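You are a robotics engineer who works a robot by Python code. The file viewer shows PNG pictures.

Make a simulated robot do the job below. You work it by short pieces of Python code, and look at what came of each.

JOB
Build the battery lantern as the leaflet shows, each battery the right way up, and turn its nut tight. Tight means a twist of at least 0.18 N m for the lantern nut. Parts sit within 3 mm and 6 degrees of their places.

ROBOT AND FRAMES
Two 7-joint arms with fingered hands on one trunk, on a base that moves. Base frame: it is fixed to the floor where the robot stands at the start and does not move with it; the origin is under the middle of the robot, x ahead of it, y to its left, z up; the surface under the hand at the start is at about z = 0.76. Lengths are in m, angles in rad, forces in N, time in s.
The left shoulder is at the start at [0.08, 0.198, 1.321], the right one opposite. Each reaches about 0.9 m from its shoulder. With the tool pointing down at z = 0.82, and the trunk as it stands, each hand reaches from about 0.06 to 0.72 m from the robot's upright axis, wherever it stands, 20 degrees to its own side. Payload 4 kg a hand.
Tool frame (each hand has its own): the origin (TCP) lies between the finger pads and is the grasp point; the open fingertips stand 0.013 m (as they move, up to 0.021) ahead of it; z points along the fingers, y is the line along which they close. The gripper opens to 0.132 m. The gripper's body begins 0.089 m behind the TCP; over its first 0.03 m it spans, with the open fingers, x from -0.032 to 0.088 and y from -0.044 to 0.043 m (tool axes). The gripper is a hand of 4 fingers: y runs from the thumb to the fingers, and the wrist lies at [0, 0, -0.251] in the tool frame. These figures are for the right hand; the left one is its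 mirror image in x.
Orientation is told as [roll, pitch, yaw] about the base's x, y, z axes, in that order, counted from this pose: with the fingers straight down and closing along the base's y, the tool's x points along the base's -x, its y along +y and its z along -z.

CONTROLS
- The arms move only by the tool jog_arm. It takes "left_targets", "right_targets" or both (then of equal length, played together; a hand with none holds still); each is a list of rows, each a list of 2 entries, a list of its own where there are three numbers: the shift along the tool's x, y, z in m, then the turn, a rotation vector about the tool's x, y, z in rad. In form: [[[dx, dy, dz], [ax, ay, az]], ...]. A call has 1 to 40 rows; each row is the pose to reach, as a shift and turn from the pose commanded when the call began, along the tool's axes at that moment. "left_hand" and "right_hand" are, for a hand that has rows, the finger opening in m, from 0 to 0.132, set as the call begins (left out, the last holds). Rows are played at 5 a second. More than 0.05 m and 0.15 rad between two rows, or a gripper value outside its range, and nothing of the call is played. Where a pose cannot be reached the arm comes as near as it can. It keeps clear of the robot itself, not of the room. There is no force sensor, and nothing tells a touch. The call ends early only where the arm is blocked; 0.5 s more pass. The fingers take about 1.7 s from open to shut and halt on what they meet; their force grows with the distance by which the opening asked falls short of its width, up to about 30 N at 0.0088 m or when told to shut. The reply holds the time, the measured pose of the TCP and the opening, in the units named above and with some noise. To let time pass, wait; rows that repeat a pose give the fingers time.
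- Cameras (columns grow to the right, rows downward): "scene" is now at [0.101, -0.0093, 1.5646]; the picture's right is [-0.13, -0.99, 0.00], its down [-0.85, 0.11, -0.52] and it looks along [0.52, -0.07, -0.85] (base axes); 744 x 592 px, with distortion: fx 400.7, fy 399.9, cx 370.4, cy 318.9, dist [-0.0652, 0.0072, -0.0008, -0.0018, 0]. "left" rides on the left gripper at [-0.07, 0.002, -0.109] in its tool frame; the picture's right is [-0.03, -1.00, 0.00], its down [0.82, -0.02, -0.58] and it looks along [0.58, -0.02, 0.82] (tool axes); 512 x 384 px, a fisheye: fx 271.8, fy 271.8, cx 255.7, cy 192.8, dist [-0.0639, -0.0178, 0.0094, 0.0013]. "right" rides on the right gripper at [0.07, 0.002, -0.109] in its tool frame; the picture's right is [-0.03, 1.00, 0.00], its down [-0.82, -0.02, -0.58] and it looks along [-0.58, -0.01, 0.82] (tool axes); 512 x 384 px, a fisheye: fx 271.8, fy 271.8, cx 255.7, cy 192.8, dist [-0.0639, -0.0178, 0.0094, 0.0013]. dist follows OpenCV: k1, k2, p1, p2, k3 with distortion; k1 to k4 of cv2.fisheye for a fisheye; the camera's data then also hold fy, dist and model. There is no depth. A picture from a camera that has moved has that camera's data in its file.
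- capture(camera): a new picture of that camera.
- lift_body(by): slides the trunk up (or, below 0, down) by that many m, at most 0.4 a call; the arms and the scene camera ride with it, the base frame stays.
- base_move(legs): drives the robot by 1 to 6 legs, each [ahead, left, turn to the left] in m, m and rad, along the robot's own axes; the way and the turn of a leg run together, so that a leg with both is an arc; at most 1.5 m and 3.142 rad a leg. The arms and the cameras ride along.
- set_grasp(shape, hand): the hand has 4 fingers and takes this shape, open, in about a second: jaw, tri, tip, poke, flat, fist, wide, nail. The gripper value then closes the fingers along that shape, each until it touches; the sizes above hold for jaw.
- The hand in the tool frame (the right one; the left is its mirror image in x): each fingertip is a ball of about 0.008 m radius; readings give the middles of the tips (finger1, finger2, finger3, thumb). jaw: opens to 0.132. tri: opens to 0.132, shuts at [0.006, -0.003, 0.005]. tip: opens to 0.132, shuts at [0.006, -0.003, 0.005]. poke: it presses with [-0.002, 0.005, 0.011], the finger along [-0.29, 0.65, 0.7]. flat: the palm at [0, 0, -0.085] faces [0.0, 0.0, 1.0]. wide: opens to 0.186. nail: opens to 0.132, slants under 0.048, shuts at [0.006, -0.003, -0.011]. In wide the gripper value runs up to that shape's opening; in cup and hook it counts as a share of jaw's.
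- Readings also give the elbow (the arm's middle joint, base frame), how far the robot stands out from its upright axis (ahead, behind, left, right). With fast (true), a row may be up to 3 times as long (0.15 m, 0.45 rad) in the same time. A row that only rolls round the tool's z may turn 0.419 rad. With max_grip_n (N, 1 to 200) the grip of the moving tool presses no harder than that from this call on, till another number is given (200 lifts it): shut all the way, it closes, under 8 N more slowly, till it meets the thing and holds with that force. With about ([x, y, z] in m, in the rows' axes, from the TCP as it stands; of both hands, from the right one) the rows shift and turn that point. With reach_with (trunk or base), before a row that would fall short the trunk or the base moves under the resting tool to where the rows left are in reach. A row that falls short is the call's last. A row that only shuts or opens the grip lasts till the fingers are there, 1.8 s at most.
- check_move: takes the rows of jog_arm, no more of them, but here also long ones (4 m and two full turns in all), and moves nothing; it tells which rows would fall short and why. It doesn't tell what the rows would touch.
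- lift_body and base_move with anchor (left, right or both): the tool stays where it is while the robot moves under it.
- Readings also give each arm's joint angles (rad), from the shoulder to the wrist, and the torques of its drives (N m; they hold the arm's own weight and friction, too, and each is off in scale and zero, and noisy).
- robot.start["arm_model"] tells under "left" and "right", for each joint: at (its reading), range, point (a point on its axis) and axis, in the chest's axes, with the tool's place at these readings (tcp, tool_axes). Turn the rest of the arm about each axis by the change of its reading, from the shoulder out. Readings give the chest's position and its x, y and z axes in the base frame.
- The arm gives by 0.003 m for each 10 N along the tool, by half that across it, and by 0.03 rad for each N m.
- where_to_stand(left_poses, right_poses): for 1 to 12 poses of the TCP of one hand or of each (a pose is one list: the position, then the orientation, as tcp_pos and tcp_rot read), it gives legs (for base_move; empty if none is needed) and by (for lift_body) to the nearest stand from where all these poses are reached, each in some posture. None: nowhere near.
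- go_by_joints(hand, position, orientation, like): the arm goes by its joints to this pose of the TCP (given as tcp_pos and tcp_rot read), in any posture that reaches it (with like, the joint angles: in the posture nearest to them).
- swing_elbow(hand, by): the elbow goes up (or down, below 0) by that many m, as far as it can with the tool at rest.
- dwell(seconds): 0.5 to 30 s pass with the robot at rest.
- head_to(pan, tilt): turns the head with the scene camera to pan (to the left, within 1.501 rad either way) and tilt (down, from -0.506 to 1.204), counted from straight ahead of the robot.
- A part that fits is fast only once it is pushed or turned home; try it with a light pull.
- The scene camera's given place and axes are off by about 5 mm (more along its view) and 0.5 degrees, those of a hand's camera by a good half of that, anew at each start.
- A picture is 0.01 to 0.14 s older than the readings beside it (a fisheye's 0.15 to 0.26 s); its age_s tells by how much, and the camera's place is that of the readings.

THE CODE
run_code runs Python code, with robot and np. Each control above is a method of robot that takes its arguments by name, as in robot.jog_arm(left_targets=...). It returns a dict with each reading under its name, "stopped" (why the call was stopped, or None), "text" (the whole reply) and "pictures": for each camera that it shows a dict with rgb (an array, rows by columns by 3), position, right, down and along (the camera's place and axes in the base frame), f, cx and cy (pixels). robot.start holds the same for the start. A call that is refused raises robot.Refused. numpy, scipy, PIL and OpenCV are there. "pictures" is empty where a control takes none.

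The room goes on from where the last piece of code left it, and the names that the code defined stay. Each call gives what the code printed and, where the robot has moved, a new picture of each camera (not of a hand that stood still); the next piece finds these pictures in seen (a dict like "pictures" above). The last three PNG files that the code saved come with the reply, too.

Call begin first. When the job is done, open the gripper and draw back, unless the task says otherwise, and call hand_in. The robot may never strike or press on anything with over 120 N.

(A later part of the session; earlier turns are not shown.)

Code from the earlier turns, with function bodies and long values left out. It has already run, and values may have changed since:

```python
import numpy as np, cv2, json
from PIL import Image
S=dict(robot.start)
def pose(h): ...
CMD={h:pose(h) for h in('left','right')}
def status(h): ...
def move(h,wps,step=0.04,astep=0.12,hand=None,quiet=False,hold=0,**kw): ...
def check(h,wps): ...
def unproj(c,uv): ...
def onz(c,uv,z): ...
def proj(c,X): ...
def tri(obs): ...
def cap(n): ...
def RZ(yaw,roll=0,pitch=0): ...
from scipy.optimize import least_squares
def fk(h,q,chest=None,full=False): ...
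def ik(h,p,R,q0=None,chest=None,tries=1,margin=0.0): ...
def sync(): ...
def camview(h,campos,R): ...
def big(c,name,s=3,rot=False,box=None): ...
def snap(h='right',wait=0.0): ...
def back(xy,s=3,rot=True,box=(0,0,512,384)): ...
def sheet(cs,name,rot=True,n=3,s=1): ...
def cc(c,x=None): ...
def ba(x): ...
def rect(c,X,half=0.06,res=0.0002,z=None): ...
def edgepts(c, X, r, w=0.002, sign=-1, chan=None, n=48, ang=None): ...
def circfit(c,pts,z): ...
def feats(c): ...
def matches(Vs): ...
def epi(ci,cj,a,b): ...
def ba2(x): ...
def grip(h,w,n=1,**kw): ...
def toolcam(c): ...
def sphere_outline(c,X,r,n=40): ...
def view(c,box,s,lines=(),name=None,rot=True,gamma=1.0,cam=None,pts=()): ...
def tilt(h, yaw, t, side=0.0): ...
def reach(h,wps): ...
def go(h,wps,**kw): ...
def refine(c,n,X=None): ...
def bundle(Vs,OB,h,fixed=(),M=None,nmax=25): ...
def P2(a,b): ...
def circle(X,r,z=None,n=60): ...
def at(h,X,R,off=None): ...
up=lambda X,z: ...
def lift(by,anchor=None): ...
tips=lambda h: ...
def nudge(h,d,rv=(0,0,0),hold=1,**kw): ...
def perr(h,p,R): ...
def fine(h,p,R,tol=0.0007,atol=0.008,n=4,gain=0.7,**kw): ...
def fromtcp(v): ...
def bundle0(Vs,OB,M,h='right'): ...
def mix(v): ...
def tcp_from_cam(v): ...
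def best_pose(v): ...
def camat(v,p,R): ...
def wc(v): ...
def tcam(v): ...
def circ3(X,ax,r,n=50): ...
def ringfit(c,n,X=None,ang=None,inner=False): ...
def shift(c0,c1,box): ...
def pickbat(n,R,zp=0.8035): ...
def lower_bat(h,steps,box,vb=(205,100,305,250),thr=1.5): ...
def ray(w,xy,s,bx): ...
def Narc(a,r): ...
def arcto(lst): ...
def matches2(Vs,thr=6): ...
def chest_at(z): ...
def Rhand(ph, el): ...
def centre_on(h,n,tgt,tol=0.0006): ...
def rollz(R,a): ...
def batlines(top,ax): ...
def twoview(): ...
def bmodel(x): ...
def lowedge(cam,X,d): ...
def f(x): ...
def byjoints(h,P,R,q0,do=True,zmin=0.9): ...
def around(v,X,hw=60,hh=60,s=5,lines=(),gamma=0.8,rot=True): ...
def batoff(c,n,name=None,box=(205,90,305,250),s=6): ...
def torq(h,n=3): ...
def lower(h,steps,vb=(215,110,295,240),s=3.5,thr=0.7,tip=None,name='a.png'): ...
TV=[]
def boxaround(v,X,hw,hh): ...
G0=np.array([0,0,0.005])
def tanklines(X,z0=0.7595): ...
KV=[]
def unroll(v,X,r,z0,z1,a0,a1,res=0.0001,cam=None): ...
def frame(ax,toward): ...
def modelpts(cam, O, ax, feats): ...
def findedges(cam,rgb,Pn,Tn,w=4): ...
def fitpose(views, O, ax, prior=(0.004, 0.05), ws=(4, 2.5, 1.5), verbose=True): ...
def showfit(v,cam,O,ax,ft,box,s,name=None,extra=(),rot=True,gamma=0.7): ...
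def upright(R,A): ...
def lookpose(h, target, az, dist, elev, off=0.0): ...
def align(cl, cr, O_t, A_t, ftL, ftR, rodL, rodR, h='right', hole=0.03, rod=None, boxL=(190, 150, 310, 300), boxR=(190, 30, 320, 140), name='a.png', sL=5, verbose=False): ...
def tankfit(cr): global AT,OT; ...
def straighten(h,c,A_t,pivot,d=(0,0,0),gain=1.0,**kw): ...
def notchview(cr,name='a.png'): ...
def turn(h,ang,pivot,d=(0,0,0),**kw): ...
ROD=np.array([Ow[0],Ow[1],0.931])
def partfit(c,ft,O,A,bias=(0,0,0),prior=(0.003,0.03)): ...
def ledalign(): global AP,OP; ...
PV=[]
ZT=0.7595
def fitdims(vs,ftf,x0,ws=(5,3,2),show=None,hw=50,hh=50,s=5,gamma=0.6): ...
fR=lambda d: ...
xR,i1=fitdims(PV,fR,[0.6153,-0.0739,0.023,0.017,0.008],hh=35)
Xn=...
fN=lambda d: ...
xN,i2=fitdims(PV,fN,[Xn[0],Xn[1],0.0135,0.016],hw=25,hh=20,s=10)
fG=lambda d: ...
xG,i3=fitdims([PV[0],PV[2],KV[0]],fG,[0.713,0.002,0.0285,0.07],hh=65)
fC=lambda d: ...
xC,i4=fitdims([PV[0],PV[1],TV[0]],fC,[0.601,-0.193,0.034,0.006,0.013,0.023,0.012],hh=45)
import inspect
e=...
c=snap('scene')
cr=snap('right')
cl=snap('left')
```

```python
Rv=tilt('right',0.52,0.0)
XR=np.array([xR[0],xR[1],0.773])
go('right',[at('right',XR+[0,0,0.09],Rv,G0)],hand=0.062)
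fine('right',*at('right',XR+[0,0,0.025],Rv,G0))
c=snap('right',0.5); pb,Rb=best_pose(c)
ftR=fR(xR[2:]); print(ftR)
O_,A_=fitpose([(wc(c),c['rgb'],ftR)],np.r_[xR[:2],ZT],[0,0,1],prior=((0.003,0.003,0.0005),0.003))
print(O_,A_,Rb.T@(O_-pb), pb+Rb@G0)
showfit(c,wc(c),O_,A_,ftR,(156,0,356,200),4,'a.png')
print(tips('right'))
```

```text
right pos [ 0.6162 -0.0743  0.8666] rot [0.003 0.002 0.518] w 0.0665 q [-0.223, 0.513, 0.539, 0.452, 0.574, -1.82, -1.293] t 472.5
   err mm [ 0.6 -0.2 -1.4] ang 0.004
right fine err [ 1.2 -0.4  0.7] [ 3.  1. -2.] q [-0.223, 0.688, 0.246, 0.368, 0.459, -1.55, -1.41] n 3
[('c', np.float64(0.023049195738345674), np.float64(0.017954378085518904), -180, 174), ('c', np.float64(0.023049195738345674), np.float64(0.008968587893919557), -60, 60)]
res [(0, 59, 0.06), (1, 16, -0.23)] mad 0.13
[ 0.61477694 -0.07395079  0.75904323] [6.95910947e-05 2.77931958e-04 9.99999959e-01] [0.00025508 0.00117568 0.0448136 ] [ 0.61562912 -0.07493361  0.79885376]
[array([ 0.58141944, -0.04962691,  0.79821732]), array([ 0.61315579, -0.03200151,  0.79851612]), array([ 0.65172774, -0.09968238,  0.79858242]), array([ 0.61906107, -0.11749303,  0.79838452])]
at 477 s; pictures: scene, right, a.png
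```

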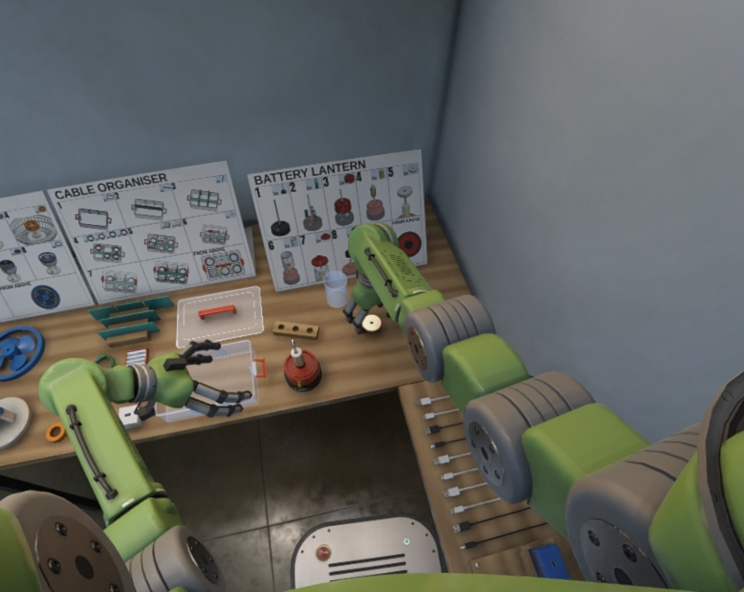

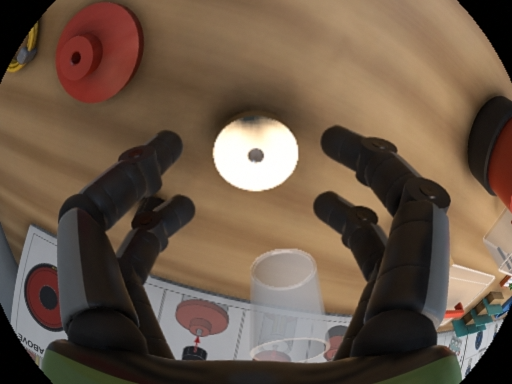

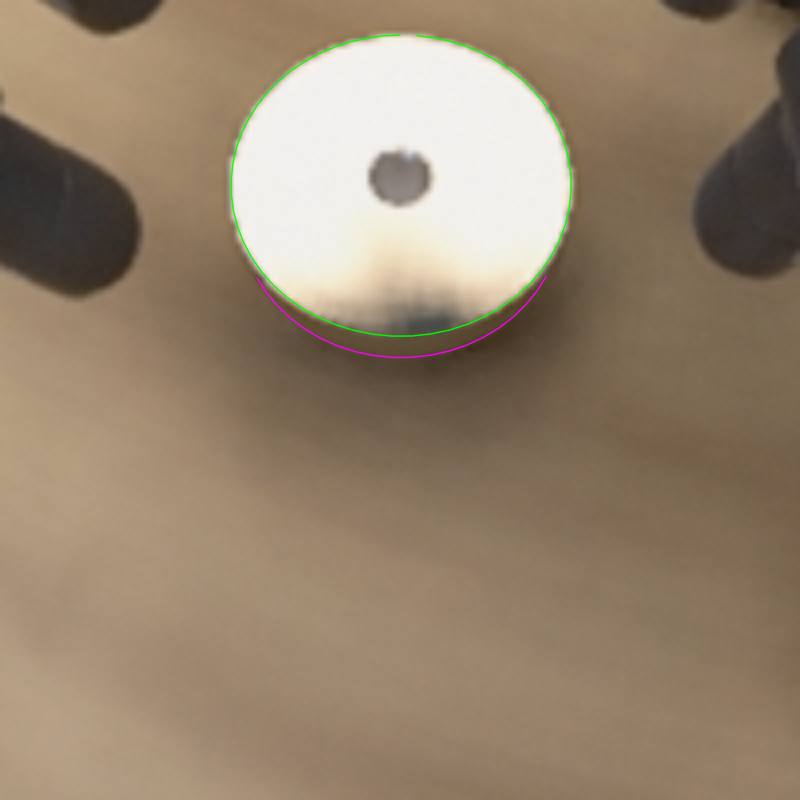

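```python
e=O_-(pb+Rb@G0); print(e)
nudge('right',[e[0],e[1],0.773-(pb+Rb@G0)[2]],step=0.008,hand=0.050)
c=snap('right',0.5); pb,Rb=best_pose(c)
O_,A_=fitpose([(wc(c),c['rgb'],ftR)],O_,[0,0,1],prior=((0.003,0.003,0.0005),0.003))
print(O_,A_,Rb.T@(O_-pb), pb+Rb@G0)
showfit(c,wc(c),O_,A_,ftR,(156,40,356,240),4,'a.png')
print(np.round(tips('right'),4), S['right_fingertips'])
```

```text
[-0.00085218  0.00098281 -0.03981053]
res [(0, 59, 0.0), (1, 18, -0.1)] mad 0.1
[ 0.61506364 -0.0740257   0.75823359] [9.09802106e-04 1.30753269e-03 9.99998731e-01] [-0.00036475 -0.00010969  0.01888229] [ 0.61470745 -0.07414303  0.77211604]
[[ 0.5824 -0.0542  0.7727]
 [ 0.6141 -0.0361  0.7728]
 [ 0.6468 -0.094   0.7719]
 [ 0.6147 -0.1122  0.7723]] [[0.0183, 0.0332, 0.0048], [-0.0182, 0.0332, 0.0047], [-0.018, -0.0333, 0.0054], [0.0189, -0.0332, 0.005]]
at 478 s; pictures: scene, right, a.png
```

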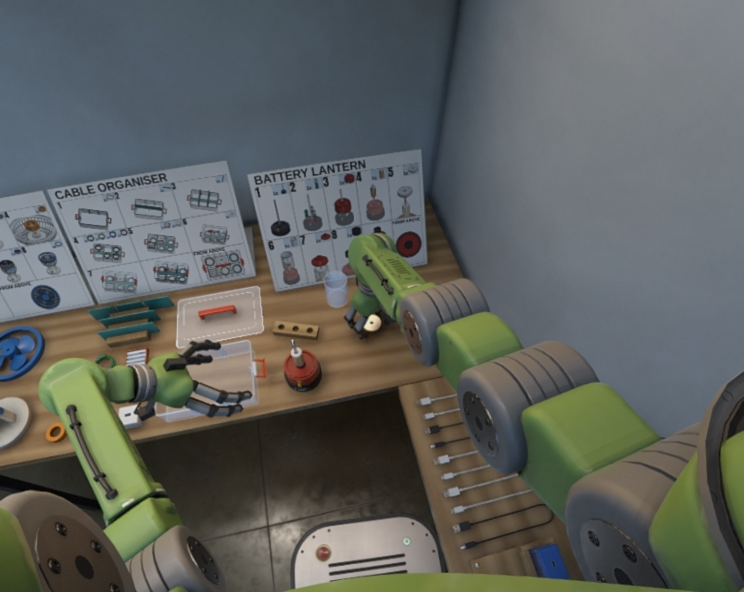

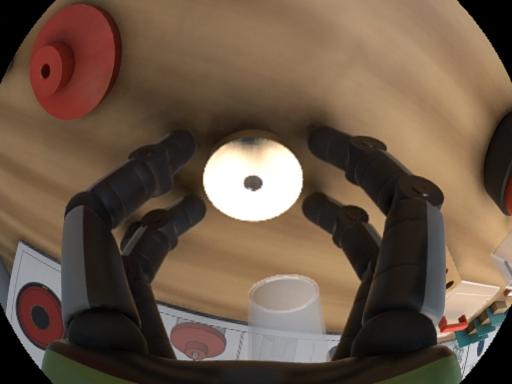

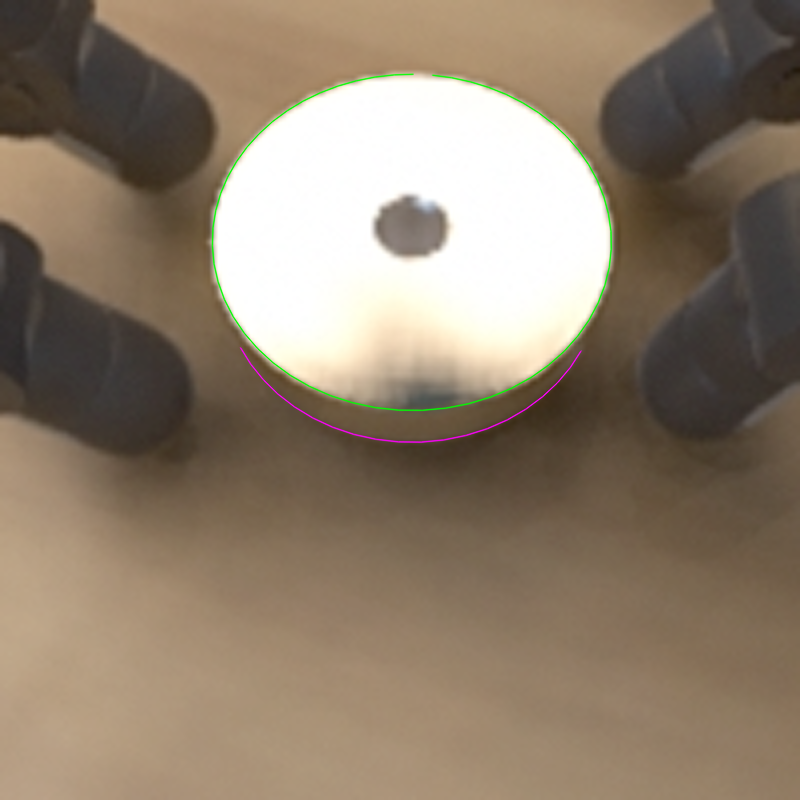

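```python
grip('right',0.0,3,max_grip_n=9)
c1=snap('right',0.5)
O_t,A_t=partfit(c1,ftR,[0,0,0.0189],[0,0,-1.])
nudge('right',[0,0,0.03],step=0.008)
c2=snap('right',0.5)
O_t,A_t=partfit(c2,ftR,O_t,A_t)
Image.fromarray(np.hstack([showfit(v,tcam(v),O_t,A_t,ftR,(176,100,336,260),4) for v in (c1,c2)])).save('a.png')
print(S['right_width'],S['right_fingertips'])
```

```text
grip right 0.0 -> 0.0267 [[0.0184, 0.0226, 0.0048], [-0.0183, 0.0218, 0.0053], [-0.0178, -0.0211, 0.0055], [0.0186, -0.0204, 0.0044]] None
in hand [-0.0004  0.0001  0.018 ] [-0.004  0.011 -1.   ]
in hand [-0.0006  0.0001  0.0182] [-0.003  0.011 -1.   ]
0.0267 [[0.0184, 0.0226, 0.0048], [-0.0183, 0.0218, 0.0053], [-0.0178, -0.0211, 0.0055], [0.0186, -0.0204, 0.0044]]
at 483 s; pictures: scene, right, a.png
```

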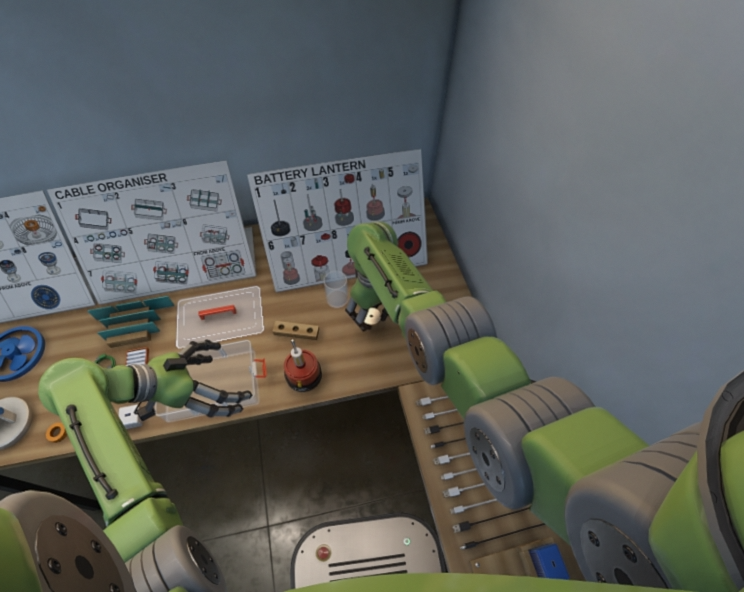

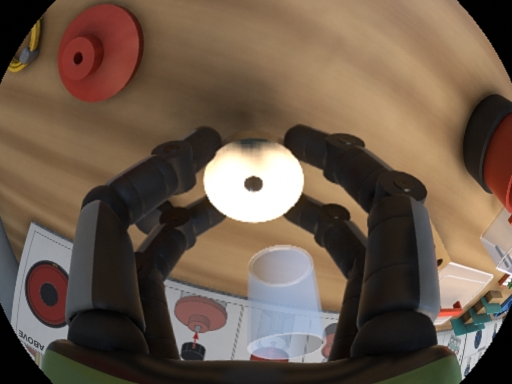

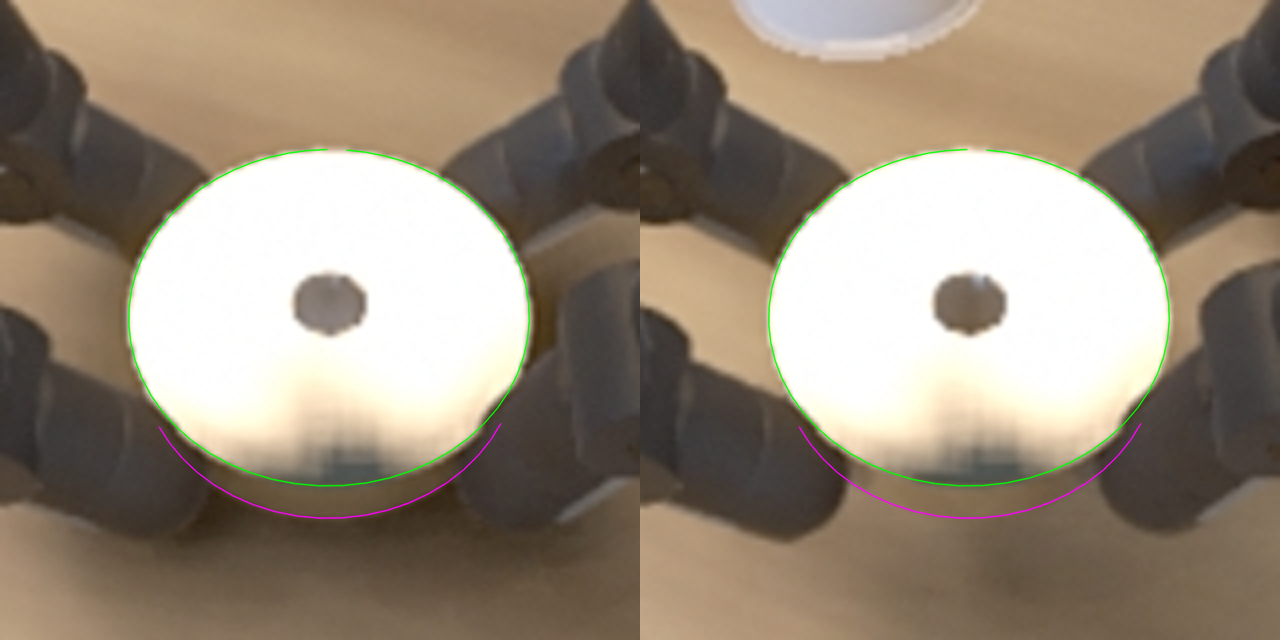

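```python
p,R=CMD['right']
Rt=upright(Rv,A_t)
go('right',[(np.r_[p[:2],0.99],Rv),at('right',ROD+[0,0,0.04],Rt,O_t)],step=0.03)
fine('right',*at('right',ROD+[0,0,0.010],Rt,O_t),step=0.01)
cr=snap('right',0.5); cl=snap('left')
pb,Rb=best_pose(cr); O=pb+Rb@O_t; A=Rb@A_t
Image.fromarray(np.hstack([showfit(cl,wc(cl),O,A,ftR,(170,140,320,300),5,extra=[np.array([ROD,ROD-[0,0,0.05]])]),showfit(cr,wc(cr),O,A,ftR,(176,70,336,230),5,extra=[np.array([ROD,ROD-[0,0,0.05]])])])).save('a.png')
print(O,A)
```

```text
right pos [0.5006 0.0983 0.9916] rot [0.009 0.    0.517] w 0.0278 q [-0.607, 0.197, 1.182, 0.41, 0.81, -2.238, -0.677] t 486.6
   err mm [1.5 0.5 2.4] ang 0.005
right fine err [-0.6  0.2  0.3] [2. 0. 3.] q [-0.607, 0.188, 1.105, 0.442, 0.757, -2.147, -0.738] n 3
[0.49877776 0.09855239 0.94129923] [ 0.0030172  -0.00112718  0.99999481]
at 490 s; pictures: scene, right, a.png
```

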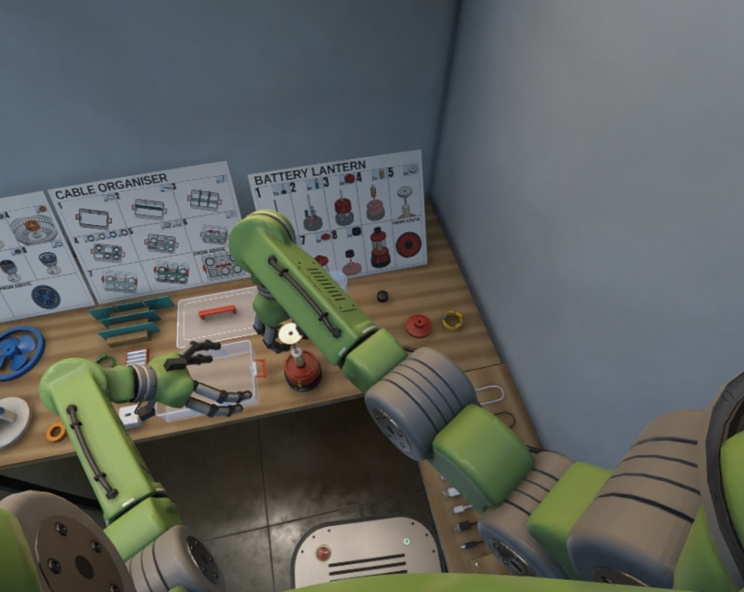

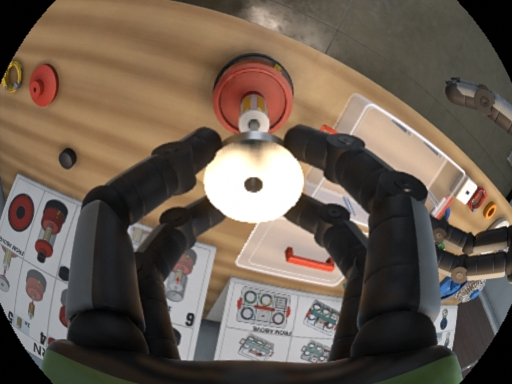

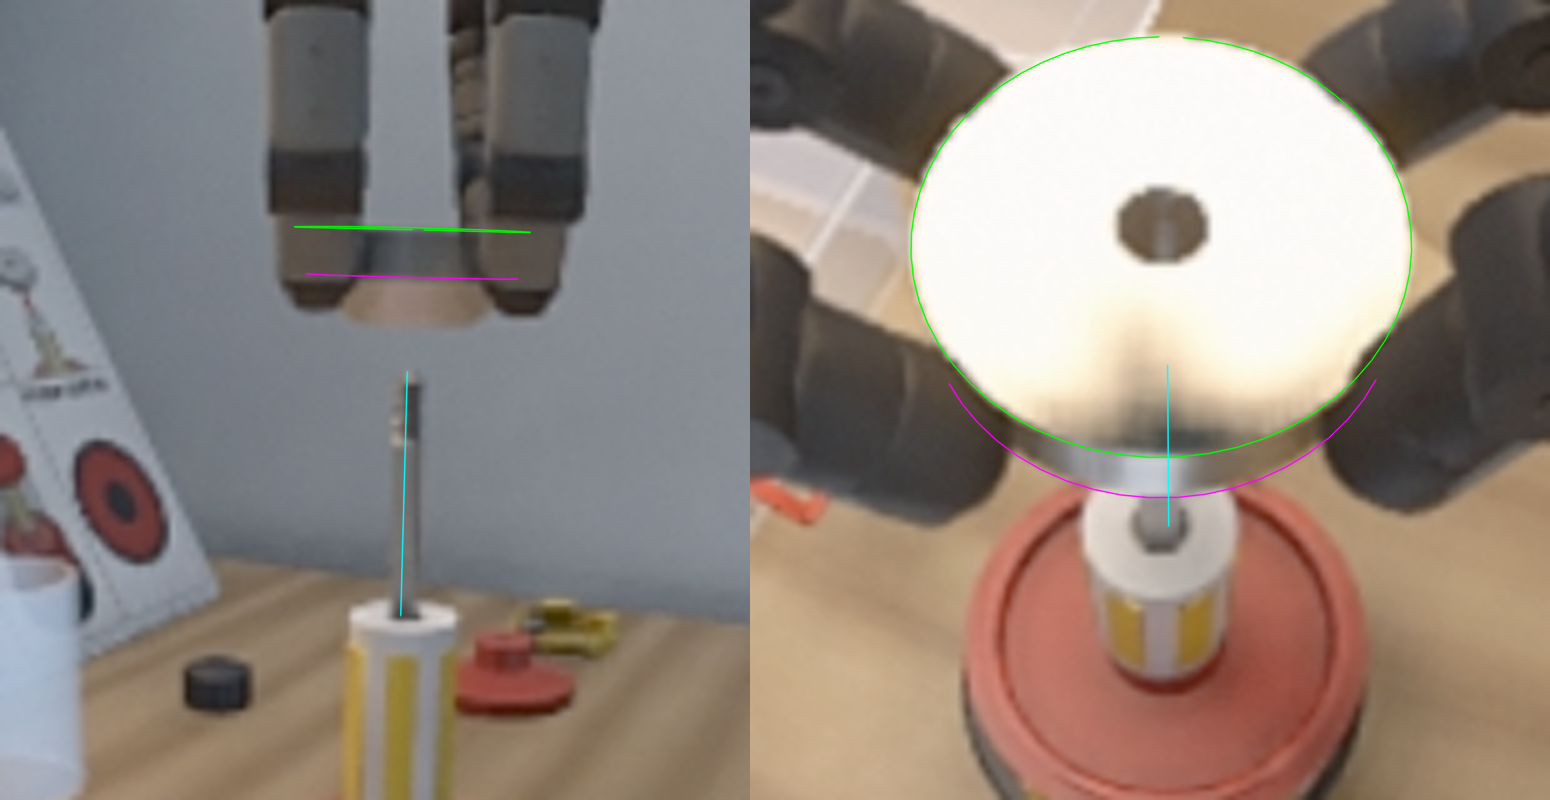

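```python
ftRL=[('s',0.0137,0.0008,0.0025)]
def alR():
    cr=snap('right',0.5); cl=snap('left')
    return align(cl,cr,O_t,A_t,ftRL,ftR,(0.895,0.928),(0.881,0.891),hole=0.001,boxL=(200,170,290,270),boxR=(196,80,316,230),sL=6)
d=alR()
```

```text
left rod-part lateral mm 0.21 rod shift 0.44 part shift -0.22 part tilt 0.001 dz 0.0
right rod-part lateral mm -0.58 rod shift -1.25 part shift -0.12 part tilt 0.005 dz -0.2
move by mm [-0.45  0.42] part bottom z 0.9413 axis [ 0.003 -0.001  1.   ]
at 491 s; pictures: scene, a.png
```

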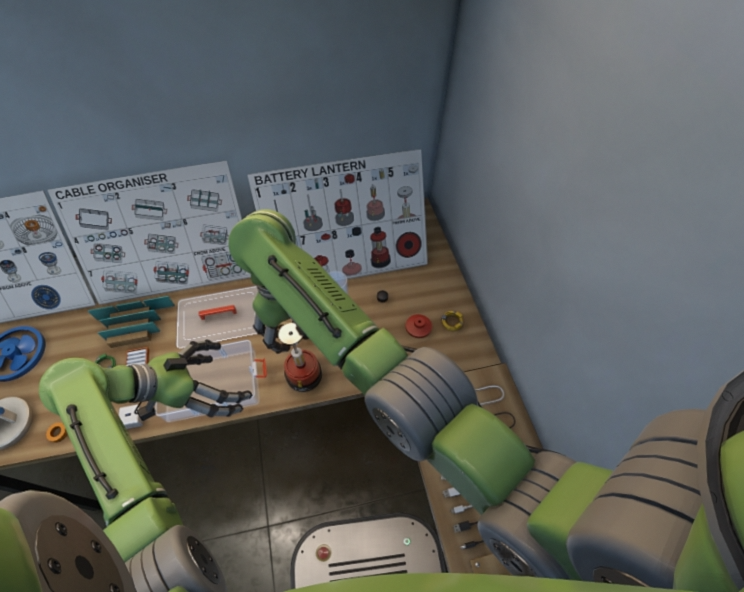

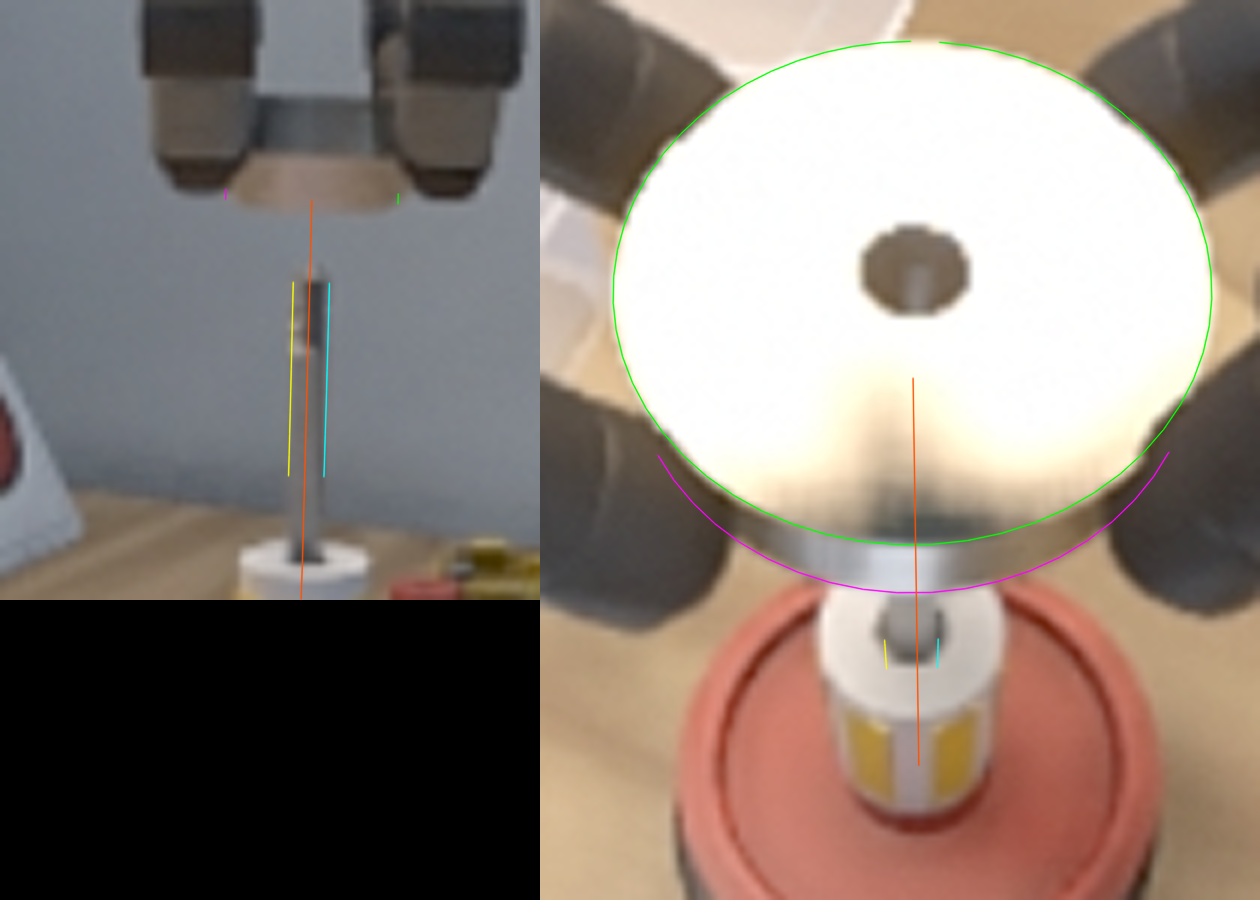

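```python
nudge('right',[d[0],d[1],-0.005],step=0.003)
hit=lower('right',[[0,0,-0.002]]*6,vb=(206,100,306,230),s=3,tip=O_t,name='b.png')
d=alR()
```

```text
[0.499  0.0987 0.9339] dT [ 0.03 -0.2  -0.18 -0.08 -0.01 -0.02 -0.  ] (array([-0.2,  0. ,  0.5]), array([2., 3., 3.]))
[0.4992 0.0986 0.9323] dT [-0.02 -0.02 -0.11  0.12 -0.02 -0.01 -0.  ] (array([-0.1,  0.1,  0.4]), array([1., 3., 3.]))
[0.4987 0.0979 0.9308] dT [-0.   -0.17  0.07  0.02 -0.03 -0.01 -0.02] (array([-0.2, -0.9,  1.5]), array([1., 5., 1.]))
[0.498  0.0983 0.928 ] dT [-0.07 -0.29  0.15  0.04 -0.04 -0.04 -0.03] (array([-0.8, -0.2,  0.5]), array([4., 2., 4.]))
[0.4987 0.0987 0.9263] dT [-0.11 -0.43 -0.14  0.01 -0.02 -0.05 -0.02] (array([ 0. , -0.2,  0.7]), array([4., 2., 4.]))
[0.4984 0.0972 0.9241] dT [ 0.06 -0.24 -0.16 -0.2  -0.18 -0.21 -0.02] (array([-0.3, -2. ,  0.9]), array([1., 2., 1.]))
left rod-part lateral mm -0.28 rod shift 1.69 part shift 0.49 part tilt 0.002 dz 0.0
right rod-part lateral mm -1.12 rod shift -0.81 part shift -0.15 part tilt 0.002 dz -0.3
move by mm [-0.27  1.13] part bottom z 0.9241 axis [ 0.001 -0.     1.   ]
at 500 s; pictures: scene, right, b.png, a.png
```

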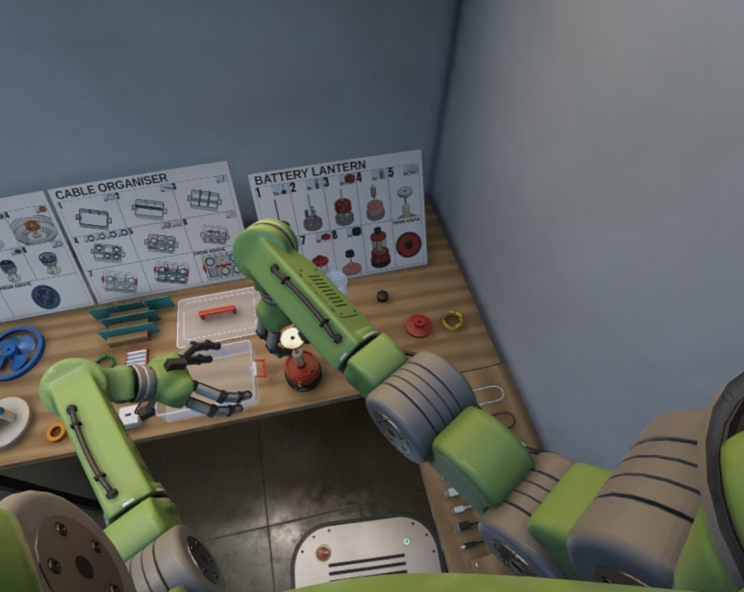

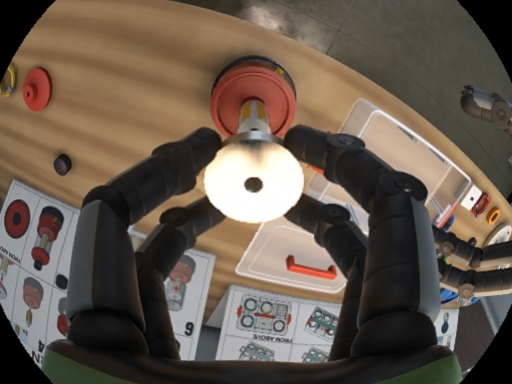

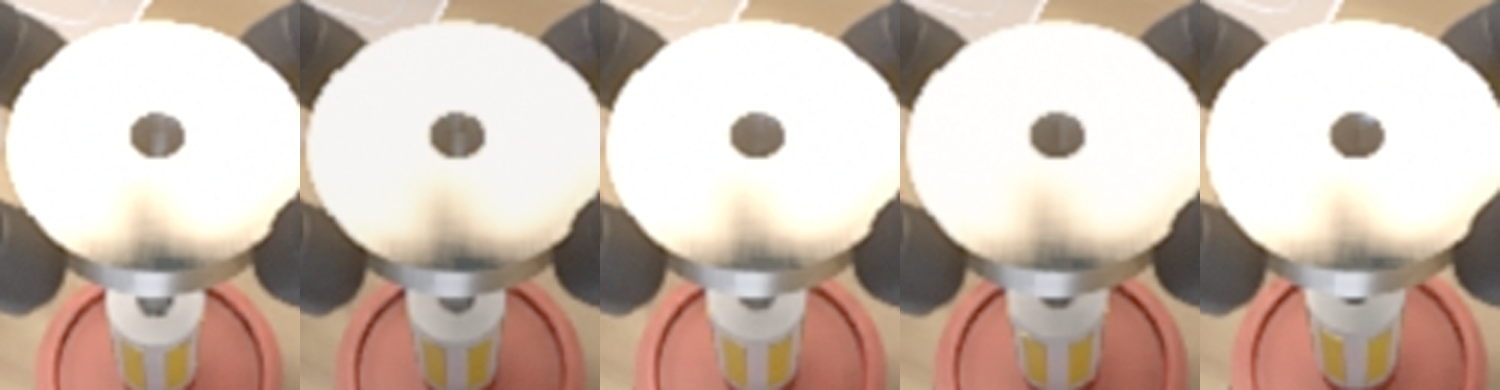

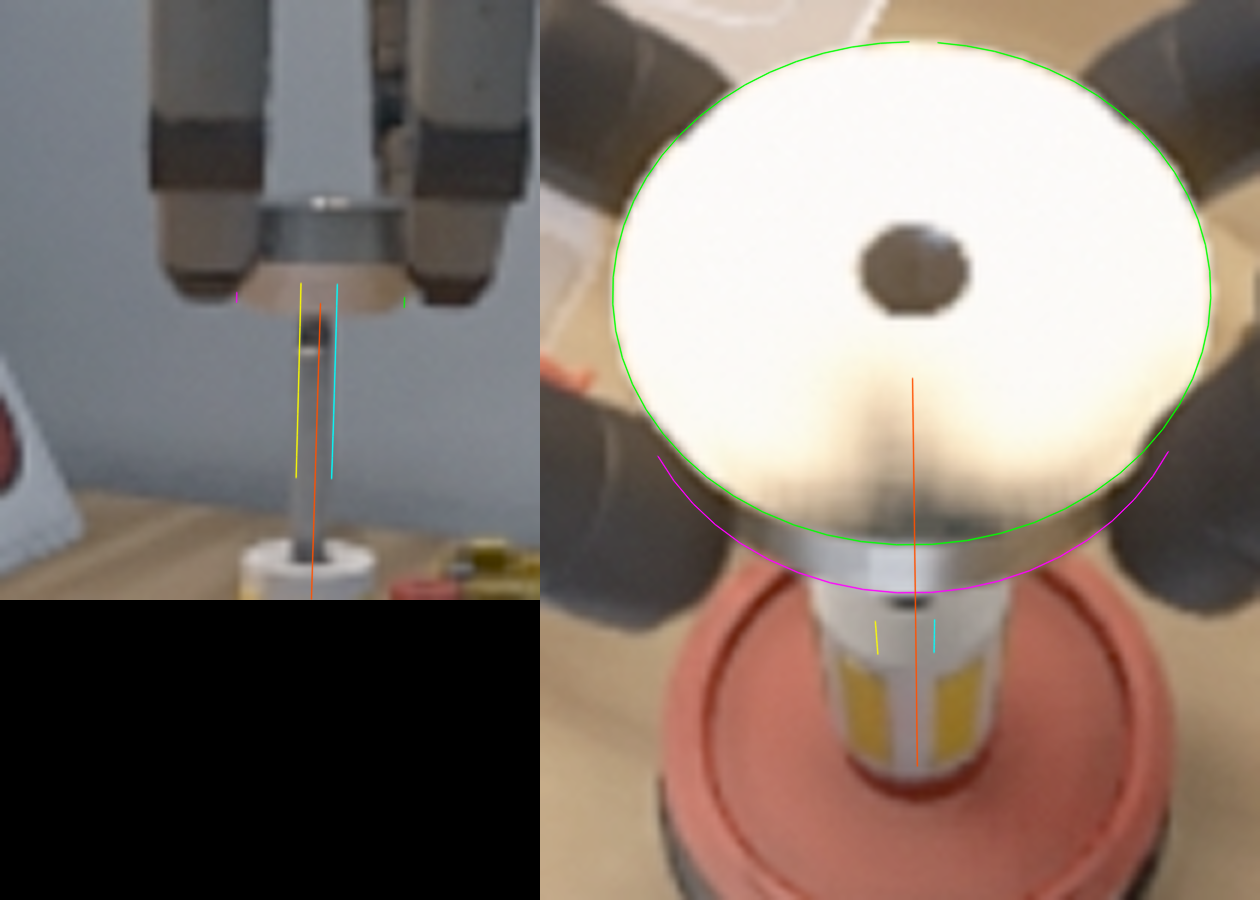

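```python
nudge('right',[0.0008,0.001,-0.002],step=0.003)
hit=lower('right',[[0,0,-0.004]]*5,vb=(206,100,306,230),s=3,tip=O_t,name='b.png')
cl=snap('left'); view(cl,(190,150,300,320),5,[np.array([ROD,ROD-[0,0,0.15]])],'a.png',cam=wc(cl),gamma=0.7)
```

```text
[0.4993 0.0989 0.9185] dT [ 0.05 -0.11 -0.01  0.03  0.01 -0.02 -0.01] (array([-0.9, -1.1,  0.6]), array([1., 3., 2.]))
[0.5001 0.0982 0.9138] dT [ 0.01 -0.1   0.04 -0.01  0.03 -0.02 -0.02] (array([ 0.7, -1.6,  0.4]), array([2., 1., 2.]))
[0.4987 0.0991 0.9105] dT [-0.02 -0.11  0.07  0.11  0.01  0.01 -0.01] (array([-1. , -0.3,  0.8]), array([2., 2., 2.]))
[0.5006 0.0995 0.9065] dT [ 0.15 -0.16 -0.05 -0.05  0.02 -0.02  0.02] (array([ 1.7, -0.4,  0.2]), array([2., 4., 3.]))
[0.4997 0.0999 0.9022] dT [ 0.01 -0.21 -0.09  0.02  0.01  0.01  0.02] (array([-0.4, -0.1, -0.2]), array([3., 2., 3.]))
at 508 s; pictures: scene, right, b.png, a.png
```

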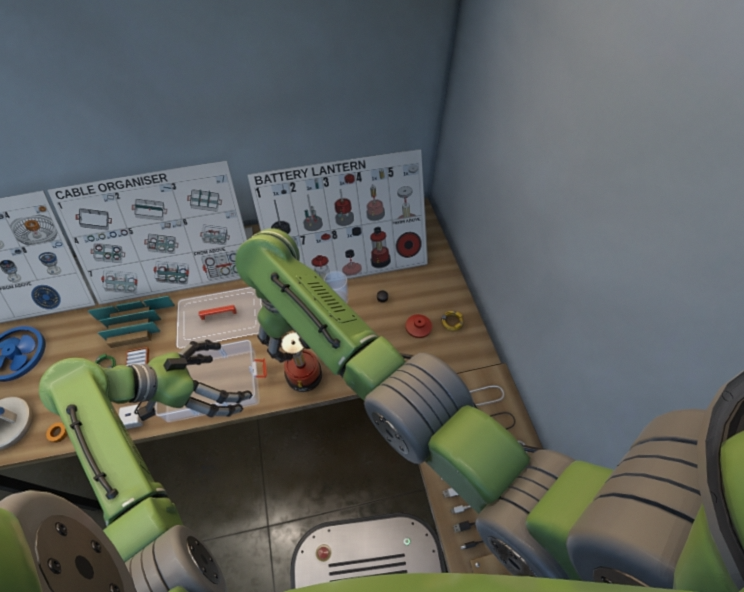

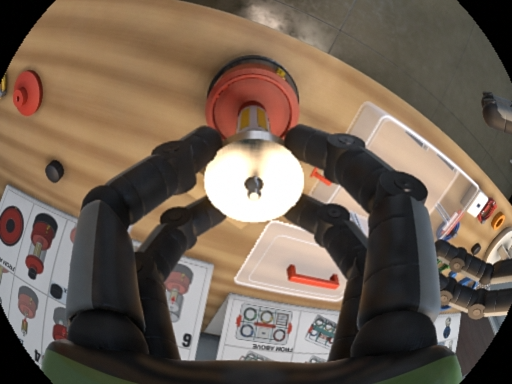

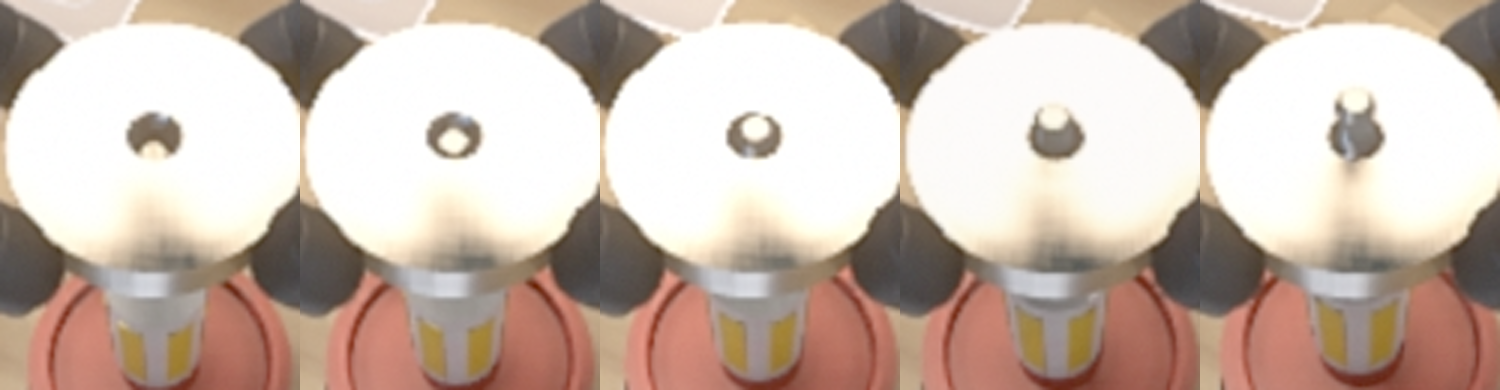

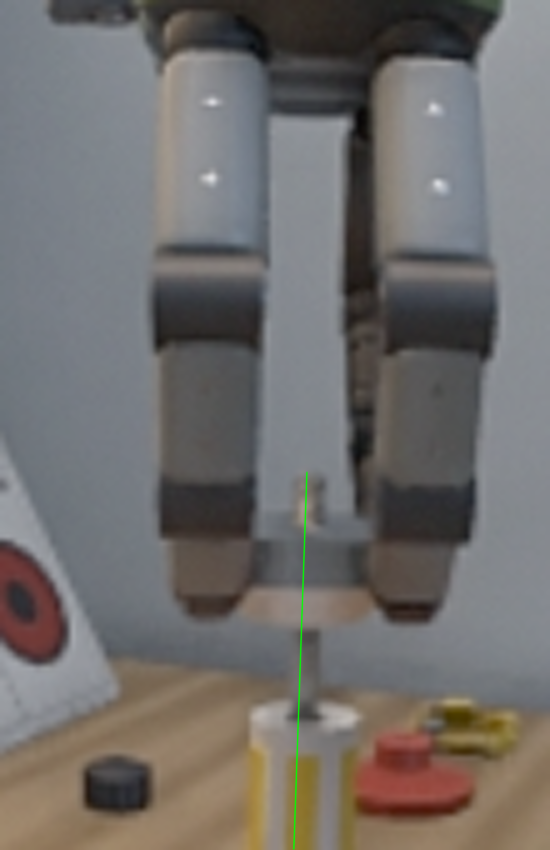

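```python
nudge('right',[-0.0003,-0.0003,-0.004],step=0.003)
hit=lower('right',[[0,0,-0.004]]*3+[[0,0,-0.0015]]*6,vb=(206,100,306,230),s=3,tip=O_t,name='b.png')
cl=snap('left'); view(cl,(190,130,300,300),5,[np.array([ROD,ROD-[0,0,0.15]])],'a.png',cam=wc(cl),gamma=0.7)
```

```text
[0.4996 0.0992 0.8938] dT [ 0.12  0.07 -0.12  0.    0.01  0.01  0.  ] (array([ 0.4, -0.7, -0.2]), array([1., 1., 1.]))
[0.4982 0.0985 0.8899] dT [ 0.11 -0.03 -0.2  -0.03 -0.02 -0.02  0.  ] (array([-0.9, -0.6, -0.4]), array([2., 3., 2.]))
[0.4995 0.0988 0.8853] dT [ 0.11 -0.05 -0.01 -0.04 -0.    0.01 -0.02] (array([-0.8, -0.9, -0.4]), array([1., 2., 2.]))
[0.4983 0.0991 0.8859] dT [ 0.09  0.02 -0.01 -0.16  0.01  0.01  0.01] (array([-1. , -0.8,  1.7]), array([2., 0., 2.]))
[0.4988 0.0986 0.8833] dT [ 0.06  0.01 -0.17 -0.07  0.02  0.01  0.  ] (array([-0.9, -1. ,  0.5]), array([2., 0., 2.]))
[0.4993 0.0986 0.882 ] dT [ 0.05  0.09 -0.07 -0.08 -0.   -0.    0.  ] (array([-1. , -1.5,  0.7]), array([2., 0., 2.]))
[0.4989 0.0991 0.881 ] dT [ 0.34 -1.46 -1.02 -0.7  -0.1  -0.16  0.  ] (array([-0.5, -0.5,  1.1]), array([2., 0., 2.]))
CONTACT
at 518 s; pictures: scene, right, b.png, a.png
```

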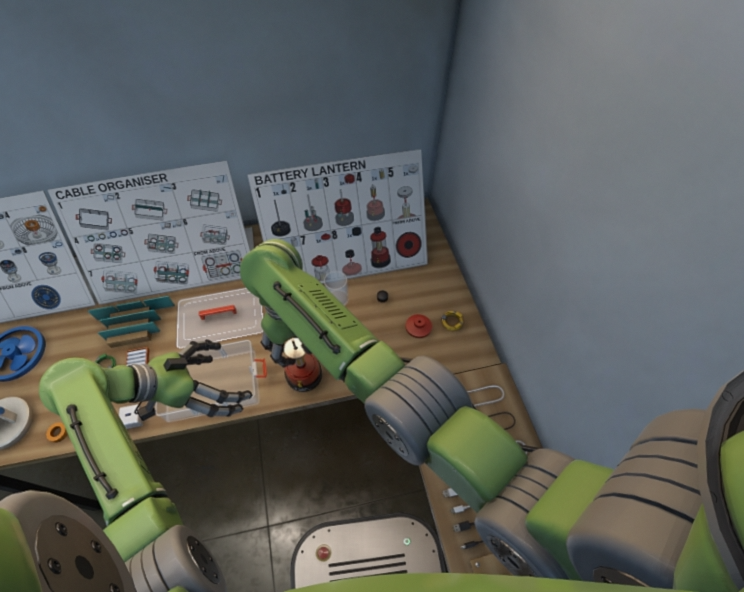

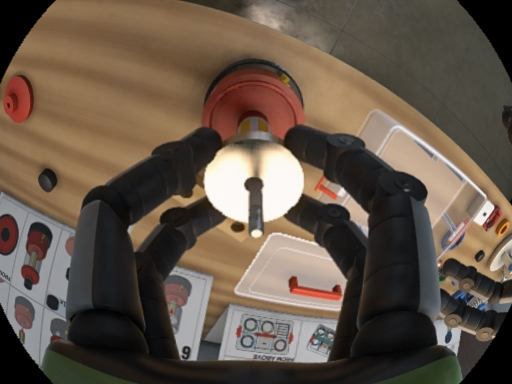

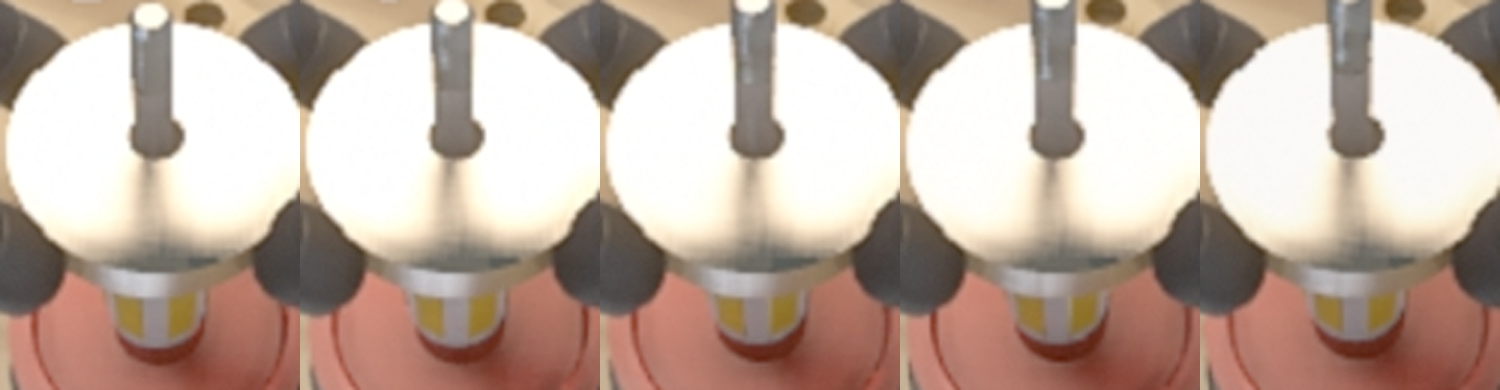

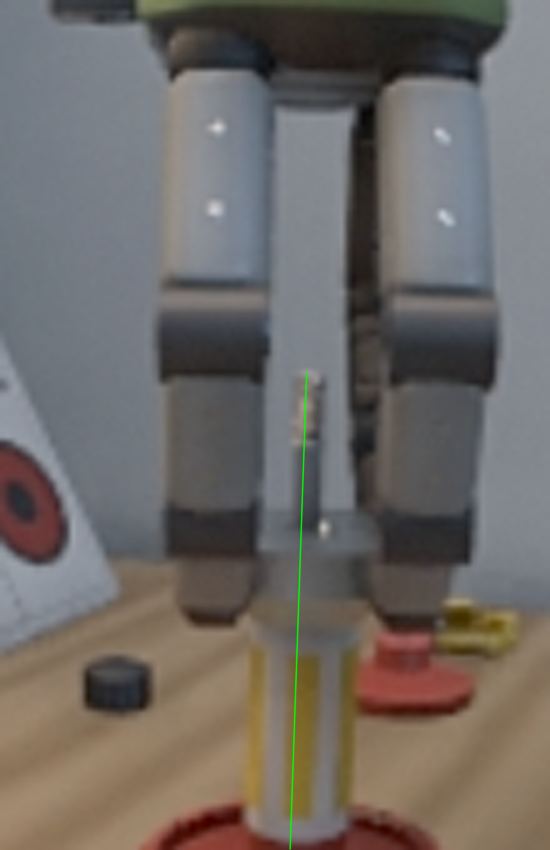

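```python
grip('right',0.07,3)
nudge('right',[0,0,0.075],step=0.02)
cr=snap('right',0.5); cl=snap('left')
Orf,Arf=fitpose([(wc(cr),cr['rgb'],ftR)],np.r_[ROD[:2],0.881],[0,0,1],prior=((0.003,0.003,0.001),0.02)); print(Orf,Arf)
Image.fromarray(np.hstack([view(cl,(180,60,310,260),5,[np.array([ROD,ROD-[0,0,0.15]])],cam=wc(cl),gamma=0.7),showfit(cr,wc(cr),Orf,Arf,ftR,(180,0,330,200),5,extra=[np.array([ROD,ROD-[0,0,0.03]])])])).save('a.png')
```

```text
grip right 0.07 -> 0.0685 [[0.0188, 0.043, 0.0049], [-0.0188, 0.0422, 0.0058], [-0.0175, -0.0424, 0.0048], [0.0191, -0.042, 0.0051]] None
res [(0, 59, 0.05), (1, 11, -0.92)] mad 0.12
[0.4987403  0.09860607 0.8812905 ] [-0.02839954 -0.0128872   0.99951357]
at 522 s; pictures: scene, right, a.png
```

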